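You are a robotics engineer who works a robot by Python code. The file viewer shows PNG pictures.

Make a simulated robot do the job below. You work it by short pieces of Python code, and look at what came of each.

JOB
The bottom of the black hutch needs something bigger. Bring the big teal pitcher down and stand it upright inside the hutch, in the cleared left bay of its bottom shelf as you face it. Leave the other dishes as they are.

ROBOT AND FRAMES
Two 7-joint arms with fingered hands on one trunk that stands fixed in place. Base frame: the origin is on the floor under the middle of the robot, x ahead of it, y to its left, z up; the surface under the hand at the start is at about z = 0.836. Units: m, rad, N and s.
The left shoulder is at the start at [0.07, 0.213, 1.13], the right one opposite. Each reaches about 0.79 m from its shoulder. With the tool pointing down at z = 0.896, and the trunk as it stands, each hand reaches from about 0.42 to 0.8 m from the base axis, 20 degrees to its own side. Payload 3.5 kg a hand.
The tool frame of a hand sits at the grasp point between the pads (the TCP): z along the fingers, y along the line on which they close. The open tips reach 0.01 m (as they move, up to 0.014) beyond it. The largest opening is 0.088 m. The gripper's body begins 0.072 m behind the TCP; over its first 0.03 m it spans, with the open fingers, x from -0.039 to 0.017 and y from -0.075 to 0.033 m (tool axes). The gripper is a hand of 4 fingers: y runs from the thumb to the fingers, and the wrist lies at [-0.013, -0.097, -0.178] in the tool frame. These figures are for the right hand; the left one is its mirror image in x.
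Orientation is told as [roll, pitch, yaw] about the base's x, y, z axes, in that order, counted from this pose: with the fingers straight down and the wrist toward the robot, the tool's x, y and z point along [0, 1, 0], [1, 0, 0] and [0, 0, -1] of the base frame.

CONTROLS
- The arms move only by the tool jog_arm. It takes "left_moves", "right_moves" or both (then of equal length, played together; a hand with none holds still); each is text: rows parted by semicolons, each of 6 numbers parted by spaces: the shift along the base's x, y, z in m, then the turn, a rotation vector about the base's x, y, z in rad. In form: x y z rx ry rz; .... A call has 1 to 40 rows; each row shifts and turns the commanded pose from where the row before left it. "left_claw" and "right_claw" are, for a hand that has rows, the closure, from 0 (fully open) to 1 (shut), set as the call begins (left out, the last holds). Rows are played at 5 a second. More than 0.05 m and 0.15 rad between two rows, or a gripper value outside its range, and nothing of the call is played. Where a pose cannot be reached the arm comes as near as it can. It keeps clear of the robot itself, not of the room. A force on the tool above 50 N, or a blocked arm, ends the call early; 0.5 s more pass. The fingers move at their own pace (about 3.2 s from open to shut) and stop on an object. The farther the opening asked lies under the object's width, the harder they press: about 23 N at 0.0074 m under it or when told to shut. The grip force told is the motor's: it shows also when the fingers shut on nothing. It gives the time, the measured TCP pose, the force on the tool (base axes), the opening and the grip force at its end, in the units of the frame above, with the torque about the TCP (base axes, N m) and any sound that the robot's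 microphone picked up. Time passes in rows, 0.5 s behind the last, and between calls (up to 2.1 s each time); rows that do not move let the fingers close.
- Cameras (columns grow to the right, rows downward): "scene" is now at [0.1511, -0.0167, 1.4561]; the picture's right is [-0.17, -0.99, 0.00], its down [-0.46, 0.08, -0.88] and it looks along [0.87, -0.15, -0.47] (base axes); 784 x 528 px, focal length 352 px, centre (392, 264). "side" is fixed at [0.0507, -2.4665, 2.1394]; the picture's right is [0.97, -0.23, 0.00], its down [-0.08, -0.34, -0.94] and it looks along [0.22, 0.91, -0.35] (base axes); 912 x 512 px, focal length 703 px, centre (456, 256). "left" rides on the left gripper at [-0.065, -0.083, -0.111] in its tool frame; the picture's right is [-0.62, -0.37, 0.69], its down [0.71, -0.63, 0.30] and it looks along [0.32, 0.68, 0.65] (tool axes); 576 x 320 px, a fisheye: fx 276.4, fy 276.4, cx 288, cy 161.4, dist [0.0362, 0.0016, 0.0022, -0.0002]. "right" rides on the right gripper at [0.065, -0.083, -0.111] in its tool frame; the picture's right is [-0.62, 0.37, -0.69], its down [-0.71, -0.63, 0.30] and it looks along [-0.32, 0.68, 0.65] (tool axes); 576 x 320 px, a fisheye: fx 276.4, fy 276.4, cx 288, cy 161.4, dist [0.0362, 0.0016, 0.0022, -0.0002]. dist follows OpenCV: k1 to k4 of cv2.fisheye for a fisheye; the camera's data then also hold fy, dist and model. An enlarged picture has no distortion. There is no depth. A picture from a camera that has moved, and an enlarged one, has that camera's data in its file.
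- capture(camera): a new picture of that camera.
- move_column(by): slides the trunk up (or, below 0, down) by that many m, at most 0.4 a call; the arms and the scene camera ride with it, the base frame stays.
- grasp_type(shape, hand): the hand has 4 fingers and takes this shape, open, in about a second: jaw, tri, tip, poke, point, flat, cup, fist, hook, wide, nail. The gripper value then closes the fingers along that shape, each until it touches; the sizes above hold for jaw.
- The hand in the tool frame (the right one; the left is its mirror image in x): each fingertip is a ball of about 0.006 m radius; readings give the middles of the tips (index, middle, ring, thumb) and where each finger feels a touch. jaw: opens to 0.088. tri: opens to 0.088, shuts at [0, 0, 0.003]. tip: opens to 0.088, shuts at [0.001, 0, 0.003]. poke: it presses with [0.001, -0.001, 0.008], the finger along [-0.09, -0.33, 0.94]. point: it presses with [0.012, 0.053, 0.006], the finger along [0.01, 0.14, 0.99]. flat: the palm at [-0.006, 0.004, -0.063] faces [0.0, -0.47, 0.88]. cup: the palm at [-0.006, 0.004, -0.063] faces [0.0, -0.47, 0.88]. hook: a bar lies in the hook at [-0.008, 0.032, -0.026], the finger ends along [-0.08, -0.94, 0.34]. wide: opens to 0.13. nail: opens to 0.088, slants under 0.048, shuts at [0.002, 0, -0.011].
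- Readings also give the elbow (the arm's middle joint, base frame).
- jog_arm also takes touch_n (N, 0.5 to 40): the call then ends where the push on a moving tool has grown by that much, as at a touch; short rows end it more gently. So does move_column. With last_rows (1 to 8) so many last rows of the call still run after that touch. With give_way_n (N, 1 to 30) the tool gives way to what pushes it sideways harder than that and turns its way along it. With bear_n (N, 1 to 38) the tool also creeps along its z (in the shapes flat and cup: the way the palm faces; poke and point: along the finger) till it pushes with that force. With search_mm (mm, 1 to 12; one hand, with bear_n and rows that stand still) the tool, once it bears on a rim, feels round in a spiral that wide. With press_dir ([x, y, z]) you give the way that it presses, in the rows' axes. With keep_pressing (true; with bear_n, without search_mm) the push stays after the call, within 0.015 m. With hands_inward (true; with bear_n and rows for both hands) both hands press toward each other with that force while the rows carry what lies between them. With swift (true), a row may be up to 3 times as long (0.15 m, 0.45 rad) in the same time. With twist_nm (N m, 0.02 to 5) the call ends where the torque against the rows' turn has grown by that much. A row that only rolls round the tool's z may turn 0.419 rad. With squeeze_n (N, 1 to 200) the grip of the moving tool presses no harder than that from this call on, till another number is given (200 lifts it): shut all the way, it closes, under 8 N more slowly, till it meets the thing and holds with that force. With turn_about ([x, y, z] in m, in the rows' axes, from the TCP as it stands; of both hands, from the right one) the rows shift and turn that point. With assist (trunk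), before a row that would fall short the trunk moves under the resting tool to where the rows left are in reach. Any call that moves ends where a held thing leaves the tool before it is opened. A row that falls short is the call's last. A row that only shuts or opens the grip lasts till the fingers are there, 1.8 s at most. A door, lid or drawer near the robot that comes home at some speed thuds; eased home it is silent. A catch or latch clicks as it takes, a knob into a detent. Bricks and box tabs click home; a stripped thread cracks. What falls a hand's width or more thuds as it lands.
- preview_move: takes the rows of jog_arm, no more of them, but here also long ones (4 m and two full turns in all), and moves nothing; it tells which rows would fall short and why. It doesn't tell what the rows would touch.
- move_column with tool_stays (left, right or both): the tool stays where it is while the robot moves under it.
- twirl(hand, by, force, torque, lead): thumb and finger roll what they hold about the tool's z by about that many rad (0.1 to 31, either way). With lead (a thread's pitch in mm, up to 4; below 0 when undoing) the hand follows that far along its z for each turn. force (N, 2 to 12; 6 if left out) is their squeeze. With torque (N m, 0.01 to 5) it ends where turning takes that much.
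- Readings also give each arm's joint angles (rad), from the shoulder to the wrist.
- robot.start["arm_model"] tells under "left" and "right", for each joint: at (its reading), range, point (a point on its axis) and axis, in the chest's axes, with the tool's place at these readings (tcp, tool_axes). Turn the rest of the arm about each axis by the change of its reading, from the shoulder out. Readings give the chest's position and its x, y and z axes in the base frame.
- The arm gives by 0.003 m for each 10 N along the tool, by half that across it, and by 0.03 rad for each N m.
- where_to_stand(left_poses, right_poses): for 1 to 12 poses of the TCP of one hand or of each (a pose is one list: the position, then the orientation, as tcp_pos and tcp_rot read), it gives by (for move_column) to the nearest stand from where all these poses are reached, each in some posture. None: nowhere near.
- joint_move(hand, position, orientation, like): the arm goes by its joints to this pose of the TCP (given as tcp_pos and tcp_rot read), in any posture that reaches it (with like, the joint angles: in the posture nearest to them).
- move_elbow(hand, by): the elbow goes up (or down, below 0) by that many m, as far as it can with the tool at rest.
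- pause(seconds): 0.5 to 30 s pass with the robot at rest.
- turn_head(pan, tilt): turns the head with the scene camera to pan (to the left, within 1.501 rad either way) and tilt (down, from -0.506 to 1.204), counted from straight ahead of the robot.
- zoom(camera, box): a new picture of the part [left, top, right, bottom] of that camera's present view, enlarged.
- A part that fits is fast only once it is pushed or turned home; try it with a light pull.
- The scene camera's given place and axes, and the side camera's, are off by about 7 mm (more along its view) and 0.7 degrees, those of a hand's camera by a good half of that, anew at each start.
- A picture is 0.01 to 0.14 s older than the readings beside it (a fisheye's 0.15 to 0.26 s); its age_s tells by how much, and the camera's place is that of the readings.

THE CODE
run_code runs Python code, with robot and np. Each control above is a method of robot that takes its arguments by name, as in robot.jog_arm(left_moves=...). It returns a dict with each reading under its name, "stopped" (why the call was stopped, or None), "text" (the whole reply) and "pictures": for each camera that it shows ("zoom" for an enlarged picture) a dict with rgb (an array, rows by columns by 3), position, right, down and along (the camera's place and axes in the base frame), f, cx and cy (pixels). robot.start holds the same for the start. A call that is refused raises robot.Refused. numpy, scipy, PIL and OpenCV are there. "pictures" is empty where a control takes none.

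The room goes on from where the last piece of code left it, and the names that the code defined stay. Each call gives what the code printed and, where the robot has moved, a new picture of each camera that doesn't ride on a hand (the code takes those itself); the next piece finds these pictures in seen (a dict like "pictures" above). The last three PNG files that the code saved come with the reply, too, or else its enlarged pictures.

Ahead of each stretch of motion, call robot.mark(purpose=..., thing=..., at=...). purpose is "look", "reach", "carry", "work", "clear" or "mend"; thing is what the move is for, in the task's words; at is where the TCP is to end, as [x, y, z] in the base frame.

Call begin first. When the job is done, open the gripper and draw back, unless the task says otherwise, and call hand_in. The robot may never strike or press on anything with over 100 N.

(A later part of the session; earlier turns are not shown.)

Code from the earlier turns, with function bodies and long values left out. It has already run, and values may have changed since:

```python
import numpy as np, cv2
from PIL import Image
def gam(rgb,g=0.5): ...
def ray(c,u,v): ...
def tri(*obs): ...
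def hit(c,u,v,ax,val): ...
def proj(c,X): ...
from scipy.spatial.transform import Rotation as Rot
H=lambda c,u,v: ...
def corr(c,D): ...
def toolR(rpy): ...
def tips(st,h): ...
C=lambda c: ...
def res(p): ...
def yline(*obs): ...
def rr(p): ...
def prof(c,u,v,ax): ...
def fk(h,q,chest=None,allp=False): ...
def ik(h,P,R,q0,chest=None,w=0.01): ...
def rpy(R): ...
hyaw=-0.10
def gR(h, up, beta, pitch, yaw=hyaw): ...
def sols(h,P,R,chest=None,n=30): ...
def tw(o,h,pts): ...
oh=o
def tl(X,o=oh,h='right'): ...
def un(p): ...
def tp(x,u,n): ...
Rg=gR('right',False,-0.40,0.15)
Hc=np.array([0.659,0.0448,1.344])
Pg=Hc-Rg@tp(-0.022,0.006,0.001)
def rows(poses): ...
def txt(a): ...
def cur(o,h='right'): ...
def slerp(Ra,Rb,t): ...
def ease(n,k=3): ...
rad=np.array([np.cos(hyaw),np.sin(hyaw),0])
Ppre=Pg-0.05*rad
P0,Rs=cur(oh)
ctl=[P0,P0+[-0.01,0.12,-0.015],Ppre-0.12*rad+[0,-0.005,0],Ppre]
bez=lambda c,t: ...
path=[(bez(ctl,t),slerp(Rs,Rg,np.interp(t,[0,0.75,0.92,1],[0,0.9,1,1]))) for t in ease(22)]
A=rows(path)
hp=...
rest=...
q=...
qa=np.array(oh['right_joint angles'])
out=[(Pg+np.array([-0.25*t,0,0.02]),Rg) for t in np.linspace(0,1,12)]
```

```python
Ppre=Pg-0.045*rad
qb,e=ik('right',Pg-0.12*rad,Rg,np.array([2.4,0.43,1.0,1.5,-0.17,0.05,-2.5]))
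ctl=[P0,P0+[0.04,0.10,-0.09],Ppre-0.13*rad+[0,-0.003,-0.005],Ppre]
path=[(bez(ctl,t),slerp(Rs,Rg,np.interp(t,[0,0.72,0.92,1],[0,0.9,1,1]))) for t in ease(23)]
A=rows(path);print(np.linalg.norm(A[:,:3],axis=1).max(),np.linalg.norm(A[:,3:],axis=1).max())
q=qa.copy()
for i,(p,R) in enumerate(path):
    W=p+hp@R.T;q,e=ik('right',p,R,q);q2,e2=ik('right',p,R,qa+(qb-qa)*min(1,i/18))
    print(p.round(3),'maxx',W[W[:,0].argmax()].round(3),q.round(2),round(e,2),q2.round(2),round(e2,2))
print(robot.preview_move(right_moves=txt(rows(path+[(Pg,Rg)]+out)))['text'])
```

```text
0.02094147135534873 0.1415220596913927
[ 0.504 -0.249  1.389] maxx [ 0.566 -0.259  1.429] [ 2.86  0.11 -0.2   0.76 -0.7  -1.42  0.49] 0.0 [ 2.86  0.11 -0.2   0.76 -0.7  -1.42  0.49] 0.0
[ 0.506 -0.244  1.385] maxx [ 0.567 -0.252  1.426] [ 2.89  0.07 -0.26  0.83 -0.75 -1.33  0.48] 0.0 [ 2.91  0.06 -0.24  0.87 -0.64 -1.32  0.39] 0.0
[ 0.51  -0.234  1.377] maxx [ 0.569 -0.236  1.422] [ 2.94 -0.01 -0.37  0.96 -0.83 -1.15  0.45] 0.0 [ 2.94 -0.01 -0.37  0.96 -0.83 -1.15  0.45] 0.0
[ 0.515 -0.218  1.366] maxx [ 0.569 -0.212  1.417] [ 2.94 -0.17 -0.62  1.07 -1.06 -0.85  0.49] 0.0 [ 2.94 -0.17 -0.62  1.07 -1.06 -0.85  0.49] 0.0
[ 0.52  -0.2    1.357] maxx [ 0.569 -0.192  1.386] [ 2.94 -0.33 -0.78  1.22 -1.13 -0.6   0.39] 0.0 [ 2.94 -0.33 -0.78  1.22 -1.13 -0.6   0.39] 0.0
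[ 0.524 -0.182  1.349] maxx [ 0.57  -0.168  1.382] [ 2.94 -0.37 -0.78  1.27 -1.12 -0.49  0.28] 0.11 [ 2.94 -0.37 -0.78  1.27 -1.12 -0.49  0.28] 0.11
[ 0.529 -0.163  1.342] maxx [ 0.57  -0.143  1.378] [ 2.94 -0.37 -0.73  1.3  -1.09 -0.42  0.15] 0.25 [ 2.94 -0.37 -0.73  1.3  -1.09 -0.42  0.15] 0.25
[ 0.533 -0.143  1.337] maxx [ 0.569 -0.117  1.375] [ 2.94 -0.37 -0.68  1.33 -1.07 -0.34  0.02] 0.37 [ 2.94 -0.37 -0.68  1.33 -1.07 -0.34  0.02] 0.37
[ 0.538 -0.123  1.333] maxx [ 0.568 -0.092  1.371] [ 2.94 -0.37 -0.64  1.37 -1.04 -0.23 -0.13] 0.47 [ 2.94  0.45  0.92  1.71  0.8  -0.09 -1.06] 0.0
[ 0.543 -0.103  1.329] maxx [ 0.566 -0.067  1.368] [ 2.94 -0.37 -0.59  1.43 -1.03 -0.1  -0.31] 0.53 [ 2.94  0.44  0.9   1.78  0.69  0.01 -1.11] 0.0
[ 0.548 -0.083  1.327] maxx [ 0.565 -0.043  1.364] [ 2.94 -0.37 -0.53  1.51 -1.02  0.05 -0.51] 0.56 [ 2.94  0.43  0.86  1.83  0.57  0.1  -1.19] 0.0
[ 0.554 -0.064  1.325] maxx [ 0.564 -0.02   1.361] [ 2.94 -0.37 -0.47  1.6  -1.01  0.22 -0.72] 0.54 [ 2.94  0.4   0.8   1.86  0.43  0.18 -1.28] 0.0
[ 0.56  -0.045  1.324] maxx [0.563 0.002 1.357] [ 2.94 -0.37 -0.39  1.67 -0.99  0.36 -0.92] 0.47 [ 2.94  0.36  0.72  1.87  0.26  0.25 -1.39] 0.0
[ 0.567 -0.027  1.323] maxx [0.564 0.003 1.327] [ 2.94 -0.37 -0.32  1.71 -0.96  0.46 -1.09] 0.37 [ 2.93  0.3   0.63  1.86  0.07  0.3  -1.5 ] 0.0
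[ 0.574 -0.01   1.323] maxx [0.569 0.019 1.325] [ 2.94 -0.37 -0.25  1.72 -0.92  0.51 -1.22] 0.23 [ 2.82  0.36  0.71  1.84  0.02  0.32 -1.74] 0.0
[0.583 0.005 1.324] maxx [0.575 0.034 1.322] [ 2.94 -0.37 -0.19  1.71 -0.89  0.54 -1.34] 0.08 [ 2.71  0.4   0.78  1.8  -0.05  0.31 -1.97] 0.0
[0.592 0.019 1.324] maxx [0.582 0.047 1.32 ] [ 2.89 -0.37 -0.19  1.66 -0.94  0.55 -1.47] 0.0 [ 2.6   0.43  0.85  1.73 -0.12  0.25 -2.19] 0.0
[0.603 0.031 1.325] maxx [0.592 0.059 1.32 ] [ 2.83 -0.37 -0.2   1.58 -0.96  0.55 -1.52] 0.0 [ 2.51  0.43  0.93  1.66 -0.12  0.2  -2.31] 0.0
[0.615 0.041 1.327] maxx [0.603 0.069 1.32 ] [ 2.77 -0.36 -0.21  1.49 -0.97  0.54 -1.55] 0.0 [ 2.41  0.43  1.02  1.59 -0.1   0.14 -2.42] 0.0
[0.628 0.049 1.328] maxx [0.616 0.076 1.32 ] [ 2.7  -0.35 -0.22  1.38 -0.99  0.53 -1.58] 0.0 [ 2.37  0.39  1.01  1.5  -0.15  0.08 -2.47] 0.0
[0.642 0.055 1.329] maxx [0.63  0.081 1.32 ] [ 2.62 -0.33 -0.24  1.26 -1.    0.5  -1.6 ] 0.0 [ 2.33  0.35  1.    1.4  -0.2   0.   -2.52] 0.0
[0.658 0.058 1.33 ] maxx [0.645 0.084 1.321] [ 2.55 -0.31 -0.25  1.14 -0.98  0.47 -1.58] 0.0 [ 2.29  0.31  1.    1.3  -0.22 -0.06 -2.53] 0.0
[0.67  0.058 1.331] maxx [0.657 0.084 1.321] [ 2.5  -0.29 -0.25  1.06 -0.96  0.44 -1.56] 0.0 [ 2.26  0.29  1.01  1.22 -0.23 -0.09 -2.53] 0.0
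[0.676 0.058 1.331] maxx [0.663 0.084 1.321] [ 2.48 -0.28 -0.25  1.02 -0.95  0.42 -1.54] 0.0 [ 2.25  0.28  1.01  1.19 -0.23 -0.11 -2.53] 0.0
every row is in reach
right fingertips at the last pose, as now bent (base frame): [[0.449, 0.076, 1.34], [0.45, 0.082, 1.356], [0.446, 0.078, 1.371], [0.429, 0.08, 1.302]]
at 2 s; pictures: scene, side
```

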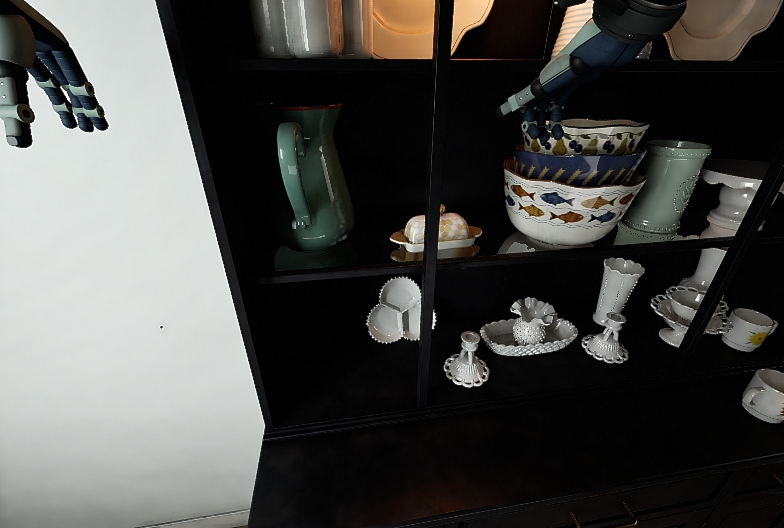

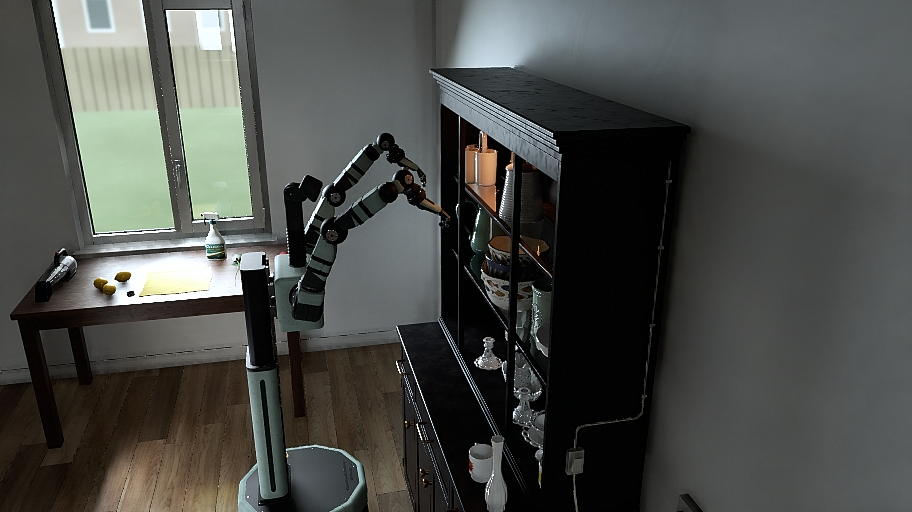

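```python
Ppre=Pg-0.06*rad
qb,e=ik('right',Pg-0.12*rad,Rg,np.array([2.4,0.43,1.0,1.5,-0.17,0.05,-2.5]))
pa,Ra=fk('right',qa)
from scipy.interpolate import PchipInterpolator as PI
fx=PI([0,0.2,0.45,0.75,1],[P0[0],0.540,0.578,0.612,Ppre[0]])
fz=PI([0,0.2,0.45,0.75,1],[P0[2],1.335,1.308,1.317,Ppre[2]])
path=[]
for t in ease(23):
    p,R=fk('right',qa+(qb-qa)*t)
    R=Rot.from_rotvec(Rot.from_matrix(Rs@Ra.T).as_rotvec()*(1-t)).as_matrix()@Rot.from_matrix(R).as_matrix()
    path.append((np.array([fx(t),p[1]+(1-t)*(P0[1]-pa[1])+t*(Ppre[1]-fk('right',qb)[0][1]),fz(t)]),R))
path[0]=(P0,Rs);path[-1]=(Ppre,Rg)
A=rows(path);print(np.linalg.norm(A[:,:3],axis=1).max(),np.linalg.norm(A[:,3:],axis=1).max())
q=qa.copy()
for i,(p,R) in enumerate(path):
    W=p+hp@R.T;q,e=ik('right',p,R,q)
    print(p.round(3),'maxx',W[W[:,0].argmax()].round(3),q.round(2),round(e,2))
print(robot.preview_move(right_moves=txt(rows(path+[(Pg,Rg)]+out)))['text'])
```

```text
0.02411805857645948 0.1593110964338482
[ 0.504 -0.249  1.389] maxx [ 0.566 -0.259  1.429] [ 2.86  0.11 -0.2   0.76 -0.7  -1.42  0.49] 0.0
[ 0.507 -0.244  1.383] maxx [ 0.57  -0.25   1.424] [ 2.86  0.11 -0.19  0.78 -0.73 -1.39  0.47] 0.0
[ 0.513 -0.232  1.373] maxx [ 0.575 -0.232  1.414] [ 2.85  0.12 -0.19  0.82 -0.79 -1.33  0.43] 0.0
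[ 0.522 -0.215  1.359] maxx [ 0.582 -0.205  1.401] [ 2.84  0.12 -0.18  0.86 -0.87 -1.23  0.37] 0.0
[ 0.53  -0.197  1.346] maxx [ 0.586 -0.178  1.391] [ 2.83  0.11 -0.19  0.9  -0.94 -1.12  0.29] 0.0
[ 0.538 -0.179  1.337] maxx [ 0.589 -0.152  1.384] [ 2.81  0.1  -0.19  0.93 -1.   -1.02  0.21] 0.0
[ 0.546 -0.161  1.329] maxx [ 0.589 -0.131  1.354] [ 2.79  0.09 -0.19  0.95 -1.04 -0.92  0.12] 0.0
[ 0.554 -0.142  1.322] maxx [ 0.591 -0.108  1.349] [ 2.77  0.07 -0.21  0.98 -1.08 -0.82  0.01] 0.0
[ 0.561 -0.124  1.316] maxx [ 0.593 -0.085  1.345] [ 2.75  0.05 -0.22  1.01 -1.11 -0.71 -0.1 ] 0.0
[ 0.568 -0.105  1.311] maxx [ 0.593 -0.064  1.343] [ 2.74  0.02 -0.22  1.03 -1.12 -0.6  -0.21] 0.0
[ 0.575 -0.087  1.308] maxx [ 0.593 -0.043  1.342] [ 2.73  0.   -0.23  1.06 -1.14 -0.5  -0.32] 0.0
[ 0.581 -0.069  1.308] maxx [ 0.592 -0.024  1.343] [ 2.72 -0.02 -0.23  1.08 -1.15 -0.41 -0.43] 0.0
[ 0.587 -0.052  1.309] maxx [ 0.591 -0.006  1.344] [ 2.71 -0.05 -0.23  1.1  -1.15 -0.32 -0.54] 0.0
[ 0.592 -0.035  1.31 ] maxx [0.589 0.011 1.345] [ 2.7  -0.08 -0.23  1.12 -1.15 -0.23 -0.65] 0.0
[ 0.596 -0.02   1.312] maxx [0.588 0.027 1.345] [ 2.7  -0.1  -0.23  1.15 -1.15 -0.14 -0.77] 0.0
[ 0.601 -0.005  1.314] maxx [0.588 0.022 1.32 ] [ 2.69 -0.13 -0.23  1.17 -1.14 -0.05 -0.88] 0.0
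[0.607 0.008 1.316] maxx [0.593 0.035 1.32 ] [ 2.68 -0.16 -0.23  1.19 -1.13  0.03 -0.99] 0.0
[0.614 0.021 1.317] maxx [0.598 0.047 1.32 ] [ 2.67 -0.19 -0.23  1.2  -1.12  0.12 -1.1 ] 0.0
[0.622 0.031 1.32 ] maxx [0.605 0.057 1.32 ] [ 2.65 -0.22 -0.23  1.2  -1.1   0.2  -1.2 ] 0.0
[0.63  0.041 1.322] maxx [0.614 0.066 1.32 ] [ 2.63 -0.25 -0.24  1.19 -1.08  0.27 -1.3 ] 0.0
[0.64  0.049 1.325] maxx [0.624 0.074 1.32 ] [ 2.6  -0.27 -0.24  1.17 -1.05  0.34 -1.39] 0.0
[0.65  0.055 1.328] maxx [0.636 0.081 1.321] [ 2.57 -0.29 -0.25  1.15 -1.02  0.41 -1.48] 0.0
[0.657 0.058 1.33 ] maxx [0.644 0.084 1.321] [ 2.55 -0.31 -0.26  1.13 -1.    0.45 -1.53] 0.0
[0.661 0.06  1.331] maxx [0.648 0.085 1.321] [ 2.54 -0.32 -0.26  1.12 -0.98  0.47 -1.56] 0.0
every row is in reach
right fingertips at the last pose, as now bent (base frame): [[0.449, 0.076, 1.34], [0.45, 0.082, 1.356], [0.446, 0.078, 1.371], [0.429, 0.08, 1.303]]
at 2 s; pictures: scene, side
```

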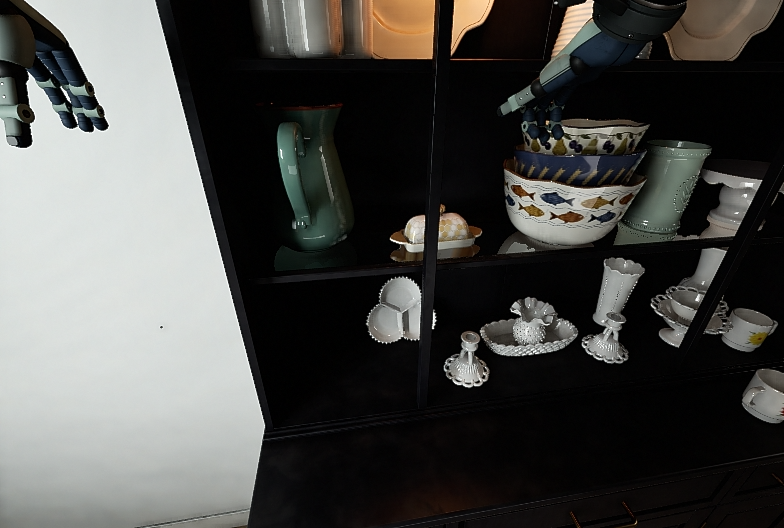

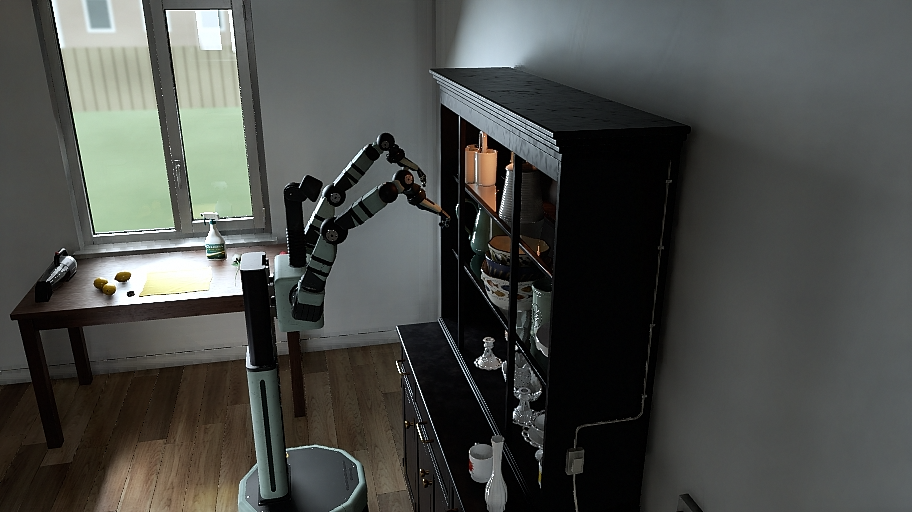

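```python
path=[]
for t in ease(26):
    p,R=fk('right',qa+(qb-qa)*t)
    R=Rot.from_rotvec(Rot.from_matrix(Rs@Ra.T).as_rotvec()*(1-t)).as_matrix()@Rot.from_matrix(R).as_matrix()
    path.append((np.array([fx(t),p[1]+(1-t)*(P0[1]-pa[1])+t*(Ppre[1]-fk('right',qb)[0][1]),fz(t)]),R))
path[0]=(P0,Rs);path[-1]=(Ppre,Rg)
def show(o): print('stopped',o['stopped']);print('\n'.join(x for x in o['text'].split('\n') if not x.startswith('left_')))
def Z(cam,box):
    z=robot.zoom(camera=cam,box=box)['pictures']['zoom'];z['n']=cam;return z
def sv(zs_,g=0.55,k=2):
    for i,z in enumerate(zs_): Image.fromarray(cv2.resize(gam(z['rgb'],g),None,fx=k,fy=k,interpolation=cv2.INTER_CUBIC)).save(f'z{i}.png')
robot.mark(purpose='reach',thing='big teal pitcher (its handle)',at=Pg.round(3).tolist())
o=robot.jog_arm(right_moves=txt(rows(path)),right_claw=0);show(o)
cmd=path[-1];print(cmd[0],rpy(cmd[1]))
m1=Z('scene',[215,70,425,260]);m2=Z('left',[280,0,500,60]);m3=Z('right',[130,0,430,260])
sv([m1,m2,m3])
```

```text
stopped None
t: 8.1
right_tcp_pos: [0.6585, 0.0591, 1.3305]
right_tcp_rot: [-1.706, 0.058, 1.875]
right_force: [-0.9, 0.0, -0.9]
right_ft_torque: [0.01, 0.02, 0.0]
right_finger_gap: 0.0399
right_grasp_force: 0.1
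right_shape: hook
right_fingertips: [[0.0073, 0.0282, -0.0143], [-0.0091, 0.0306, -0.008], [-0.024, 0.0267, -0.0123], [0.0415, 0.0411, -0.0343]]
right_joint angles: [2.571, -0.229, -0.108, 1.178, -0.942, 0.374, -1.689]
right_elbow: [0.2493, -0.1467, 1.3555]
right joints allow a turn about the tool's z of: [4.189, -0.175]
trunk travel left (down, up): [-0.693, 0.147]
chest position: [0.0035, -0.0003, 1.1292]
chest axes: [[1.0, 0.0, -0.003], [0.0, 1.0, -0.0006], [0.003, 0.0006, 1.0]]
head pan, tilt: [-0.169, 0.485]
[0.66117301 0.05962182 1.33092141] [-1.70911222  0.05822685  1.86676191]
at 8 s; pictures: scene, side, z0.png, z1.png, z2.png
```

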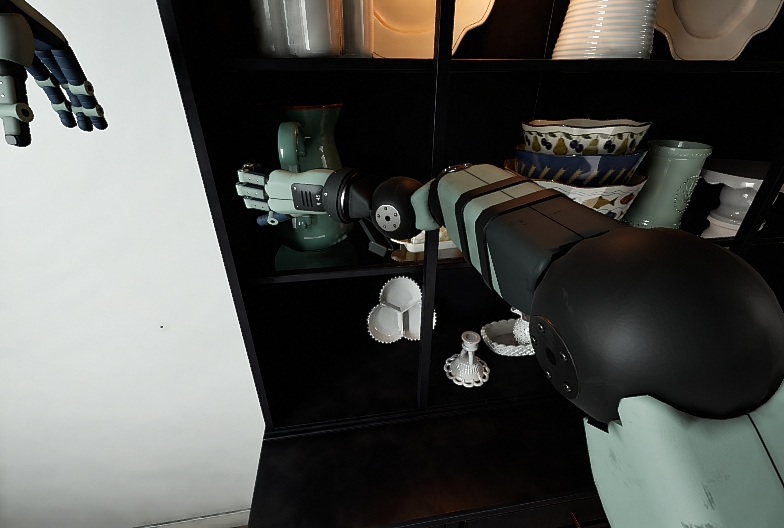

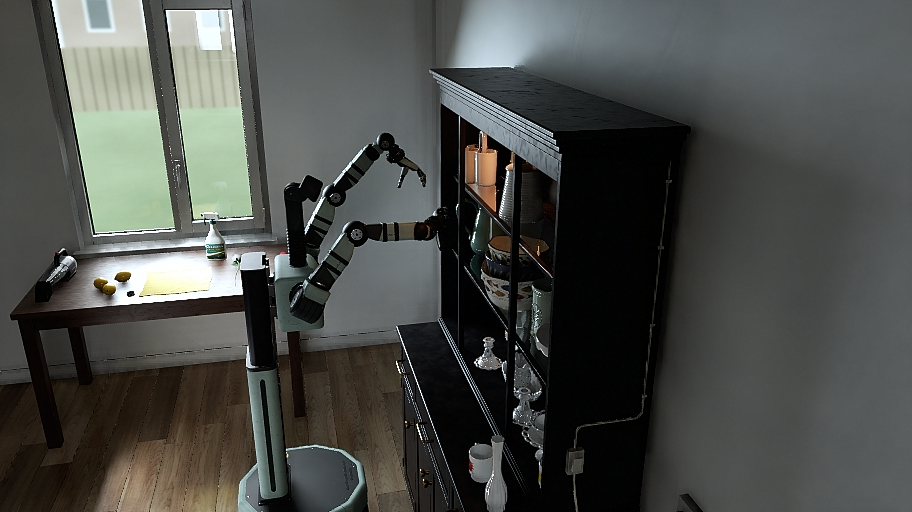

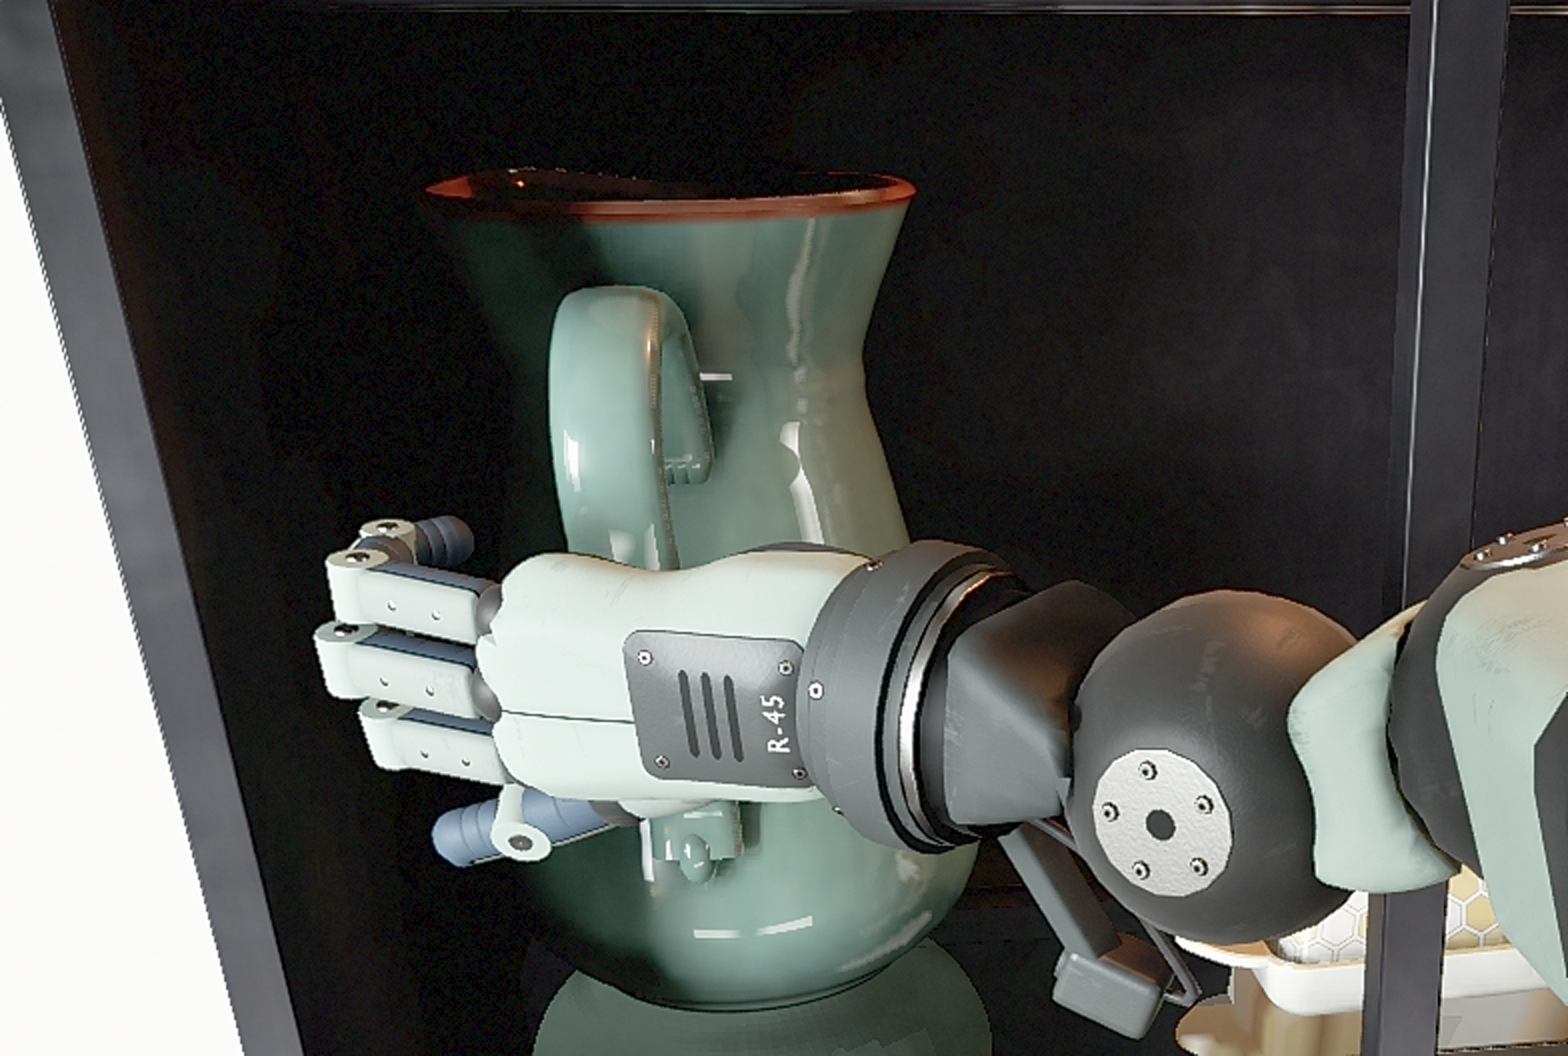

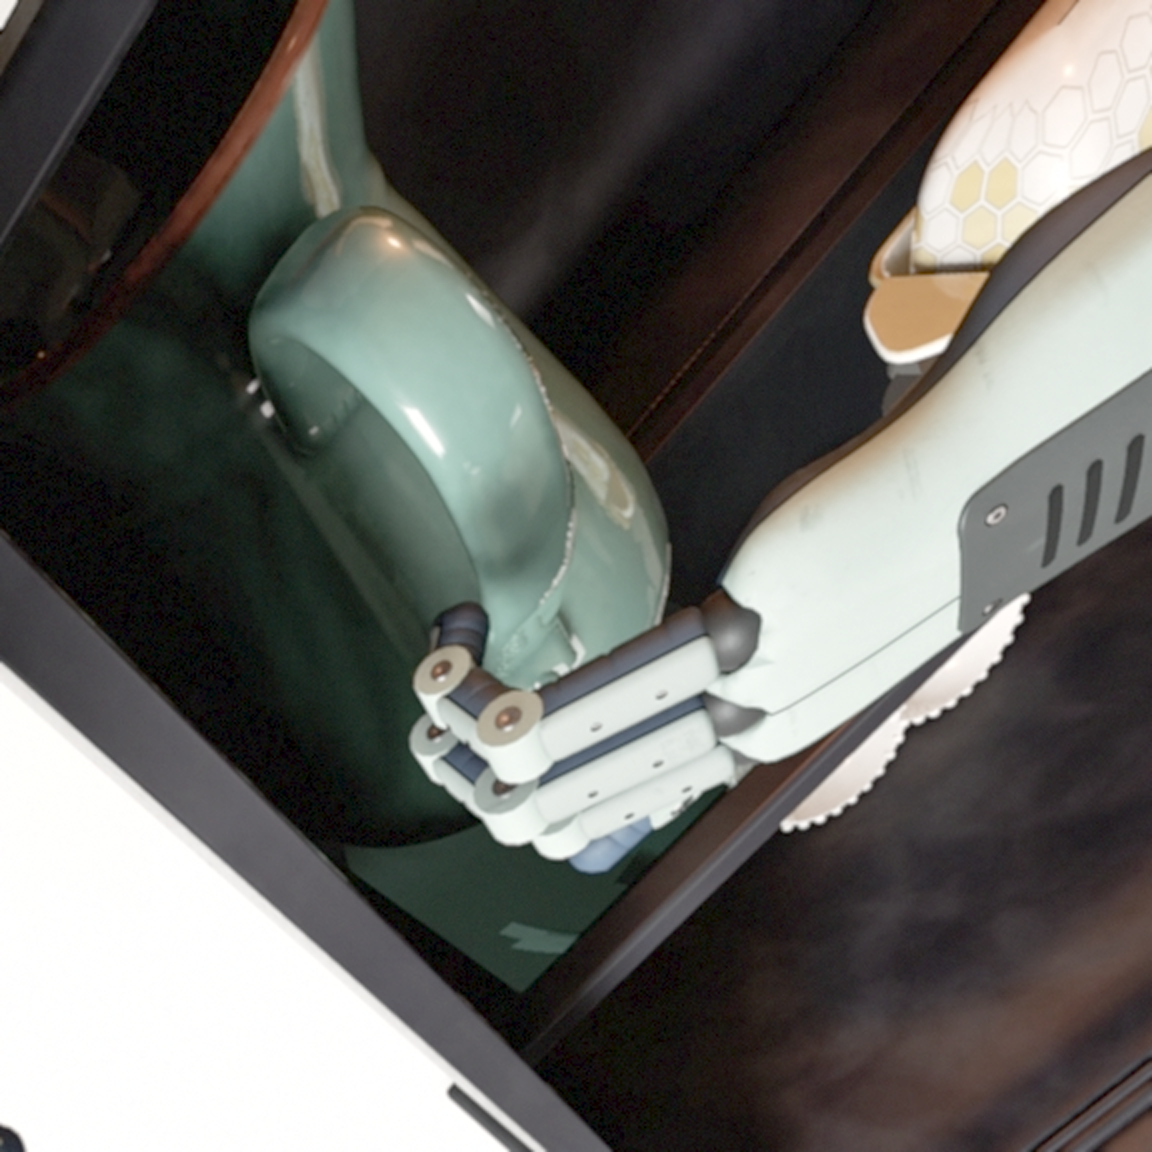

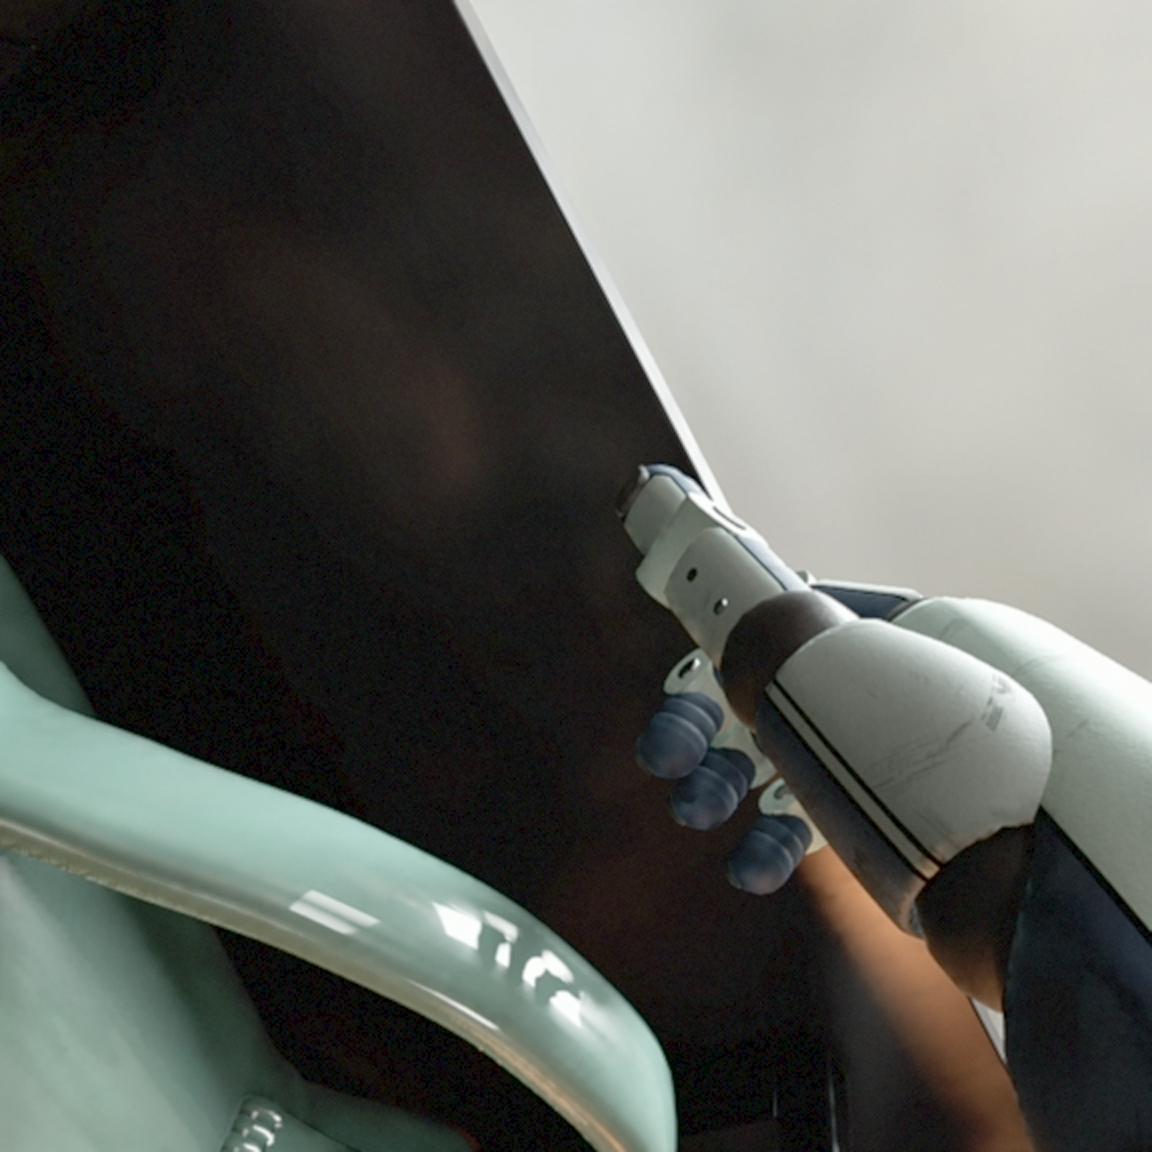

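```python
opre=o
AX=np.array([0.7968,0.0311]);lat=np.array([-np.sin(hyaw),np.cos(hyaw),0])
cl=np.array([(0.70,1.395),(0.681,1.390),(0.671,1.381),(0.663,1.361),(0.667,1.338),(0.6766,1.316),(0.684,1.3045),(0.703,1.278),(0.715,1.258)])
HC=np.array([np.r_[AX,z]+rad*(x-AX[0])/rad[0] for x,z in cl])
for i,z in enumerate([m1,m2,m3]):
    im=cv2.resize(gam(z['rgb'],0.6),None,fx=1.5,fy=1.5,interpolation=cv2.INTER_CUBIC);cc=C(z) if z['n']!='right' else z
    for pts,col in((tips(o,'right'),(255,0,0)),(HC+0.0135*lat,(255,255,0)),(HC-0.0135*lat,(255,0,255))):
        for u,v in proj(cc,pts): cv2.circle(im,(int(1.5*u),int(1.5*v)),3,col,-1)
    Image.fromarray(im).save(f'z{i}.png')
print(robot.preview_move(right_moves=txt(rows([cmd,(Pg,Rg)]+out)))['text'])
dn=[(Pg+np.array([-0.25,0,0.02-0.31*t]),Rg) for t in np.linspace(0,1,12)[1:]]
print(robot.preview_move(right_moves=txt(rows([cmd,(Pg,Rg)]+out+dn)))['text'])
```

```text
every row is in reach
right fingertips at the last pose, as now bent (base frame): [[0.448, 0.075, 1.34], [0.45, 0.08, 1.356], [0.445, 0.074, 1.371], [0.429, 0.08, 1.303]]
right hand would fall short: row 21, 22, 23, 24 (row 21: joint 5, 7 at its end (1 is at the shoulder); short by 0.015 m and 0.0 rad; another posture of the arm reaches the last pose; with assist the robot looks for a place from which the rows are in reach)
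right fingertips at the last pose, as now bent (base frame): [[0.448, 0.075, 1.03], [0.45, 0.08, 1.046], [0.445, 0.074, 1.061], [0.429, 0.08, 0.992]]
at 8 s; pictures: scene, side, z0.png, z1.png, z2.png
```

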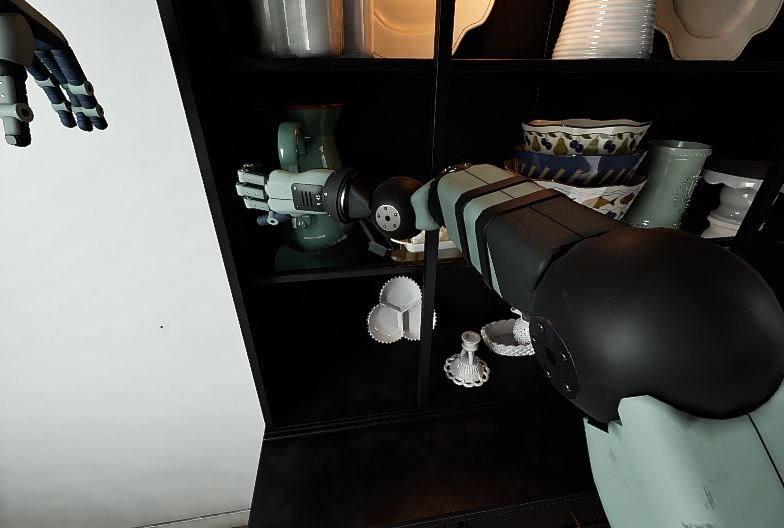

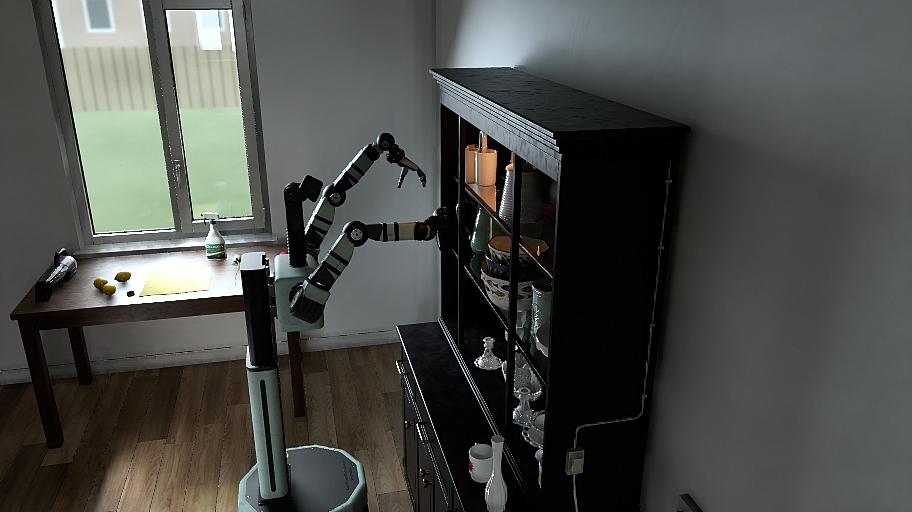

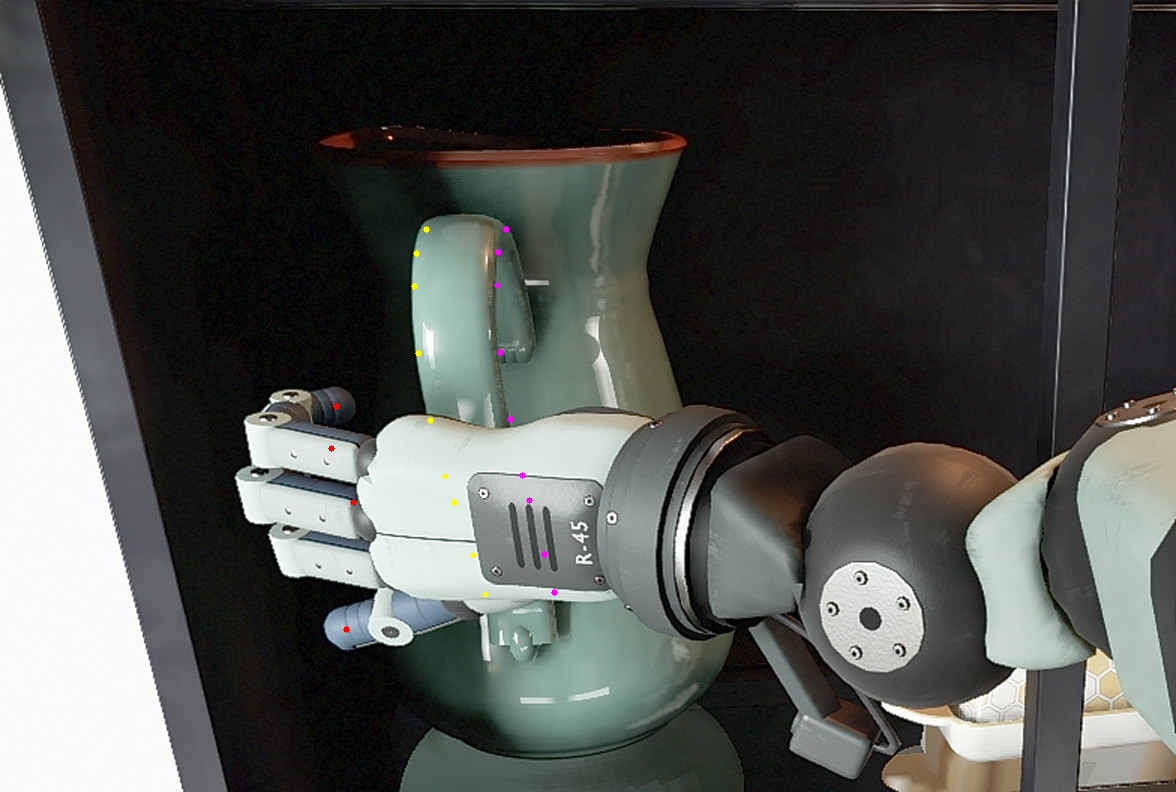

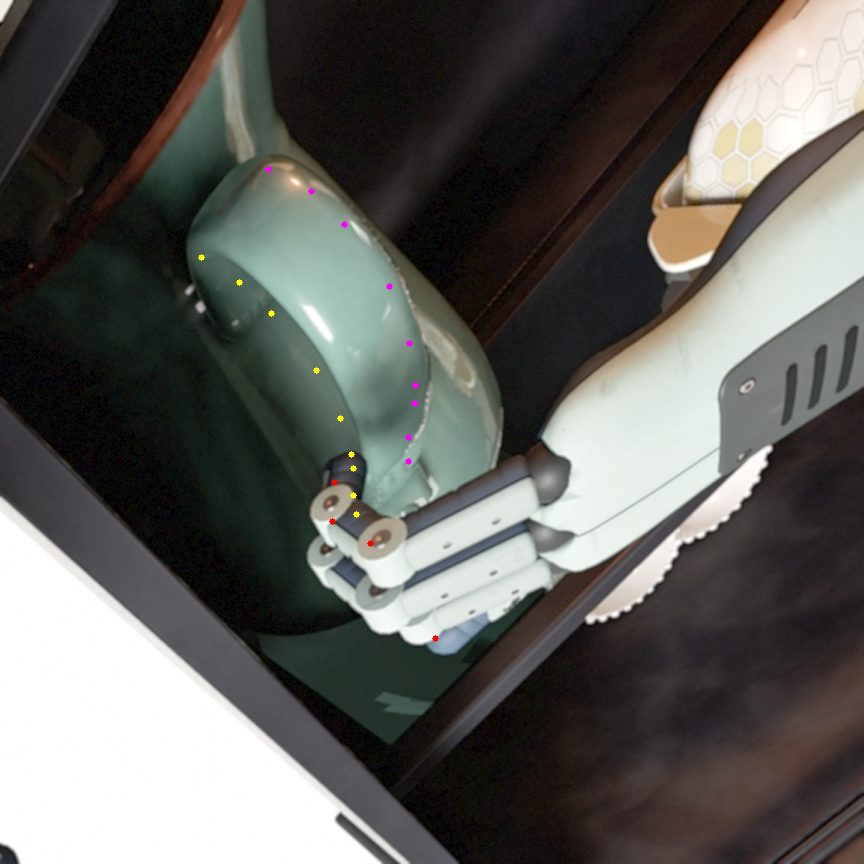

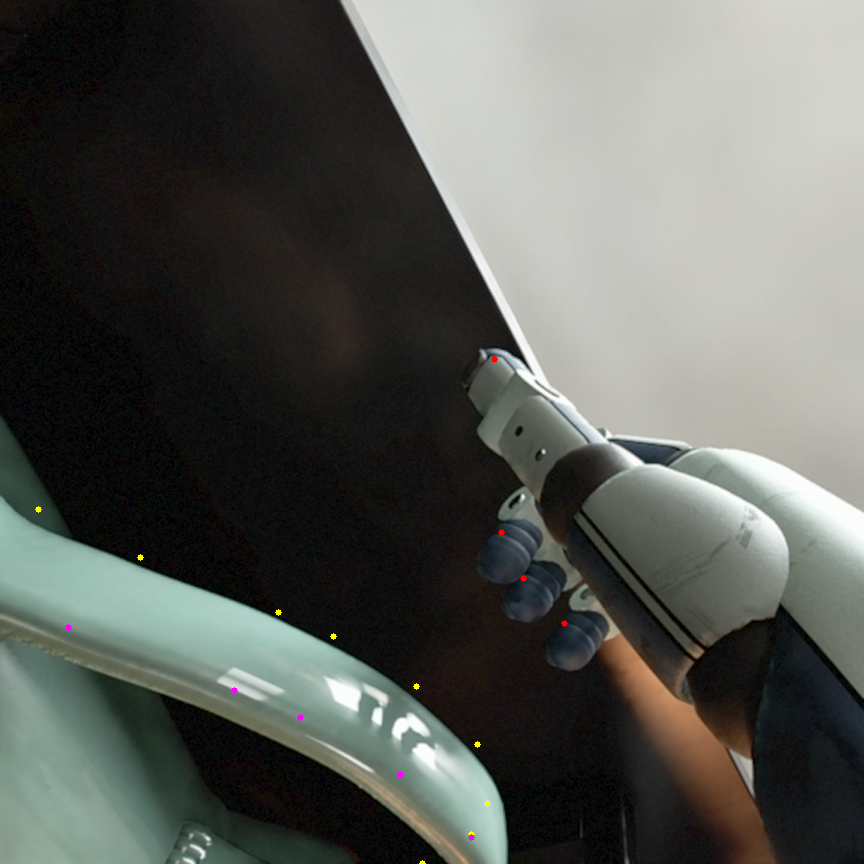

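```python
def line(a,b,n,k=3): return [(a[0]+(b[0]-a[0])*t,slerp(a[1],b[1],t)) for t in ease(n,k)]
tgt=(Pg-0.002*rad,Rg)
o=robot.jog_arm(right_moves=txt(rows(line(cmd,tgt,10))),touch_n=3);show(o);cmd=tgt
m1=Z('scene',[215,70,455,280]);m2=Z('left',[280,0,500,60]);m3=Z('right',[180,40,450,300])
sv([m1,m2,m3],k=1.5)
```

```text
stopped None
t: 11.0
right_tcp_pos: [0.7165, 0.0524, 1.3307]
right_tcp_rot: [-1.706, 0.058, 1.875]
right_force: [-0.8, -0.7, 0.5]
right_ft_torque: [0.03, -0.01, 0.02]
right_finger_gap: 0.0399
right_grasp_force: 0.1
right_shape: hook
right_fingertips: [[0.0073, 0.0282, -0.0143], [-0.0091, 0.0306, -0.008], [-0.024, 0.0267, -0.0123], [0.0415, 0.0411, -0.0343]]
right_joint angles: [2.288, -0.159, -0.106, 0.684, -0.883, 0.195, -1.555]
right_elbow: [0.3091, -0.1691, 1.3002]
right joints allow a turn about the tool's z of: [4.014, -1.396]
trunk travel left (down, up): [-0.693, 0.147]
chest position: [0.0045, 0.0018, 1.1298]
chest axes: [[1.0, 0.0, -0.0035], [0.0, 1.0, -0.0006], [0.0035, 0.0006, 1.0]]
head pan, tilt: [-0.169, 0.485]
at 11 s; pictures: scene, side, z0.png, z1.png, z2.png
```

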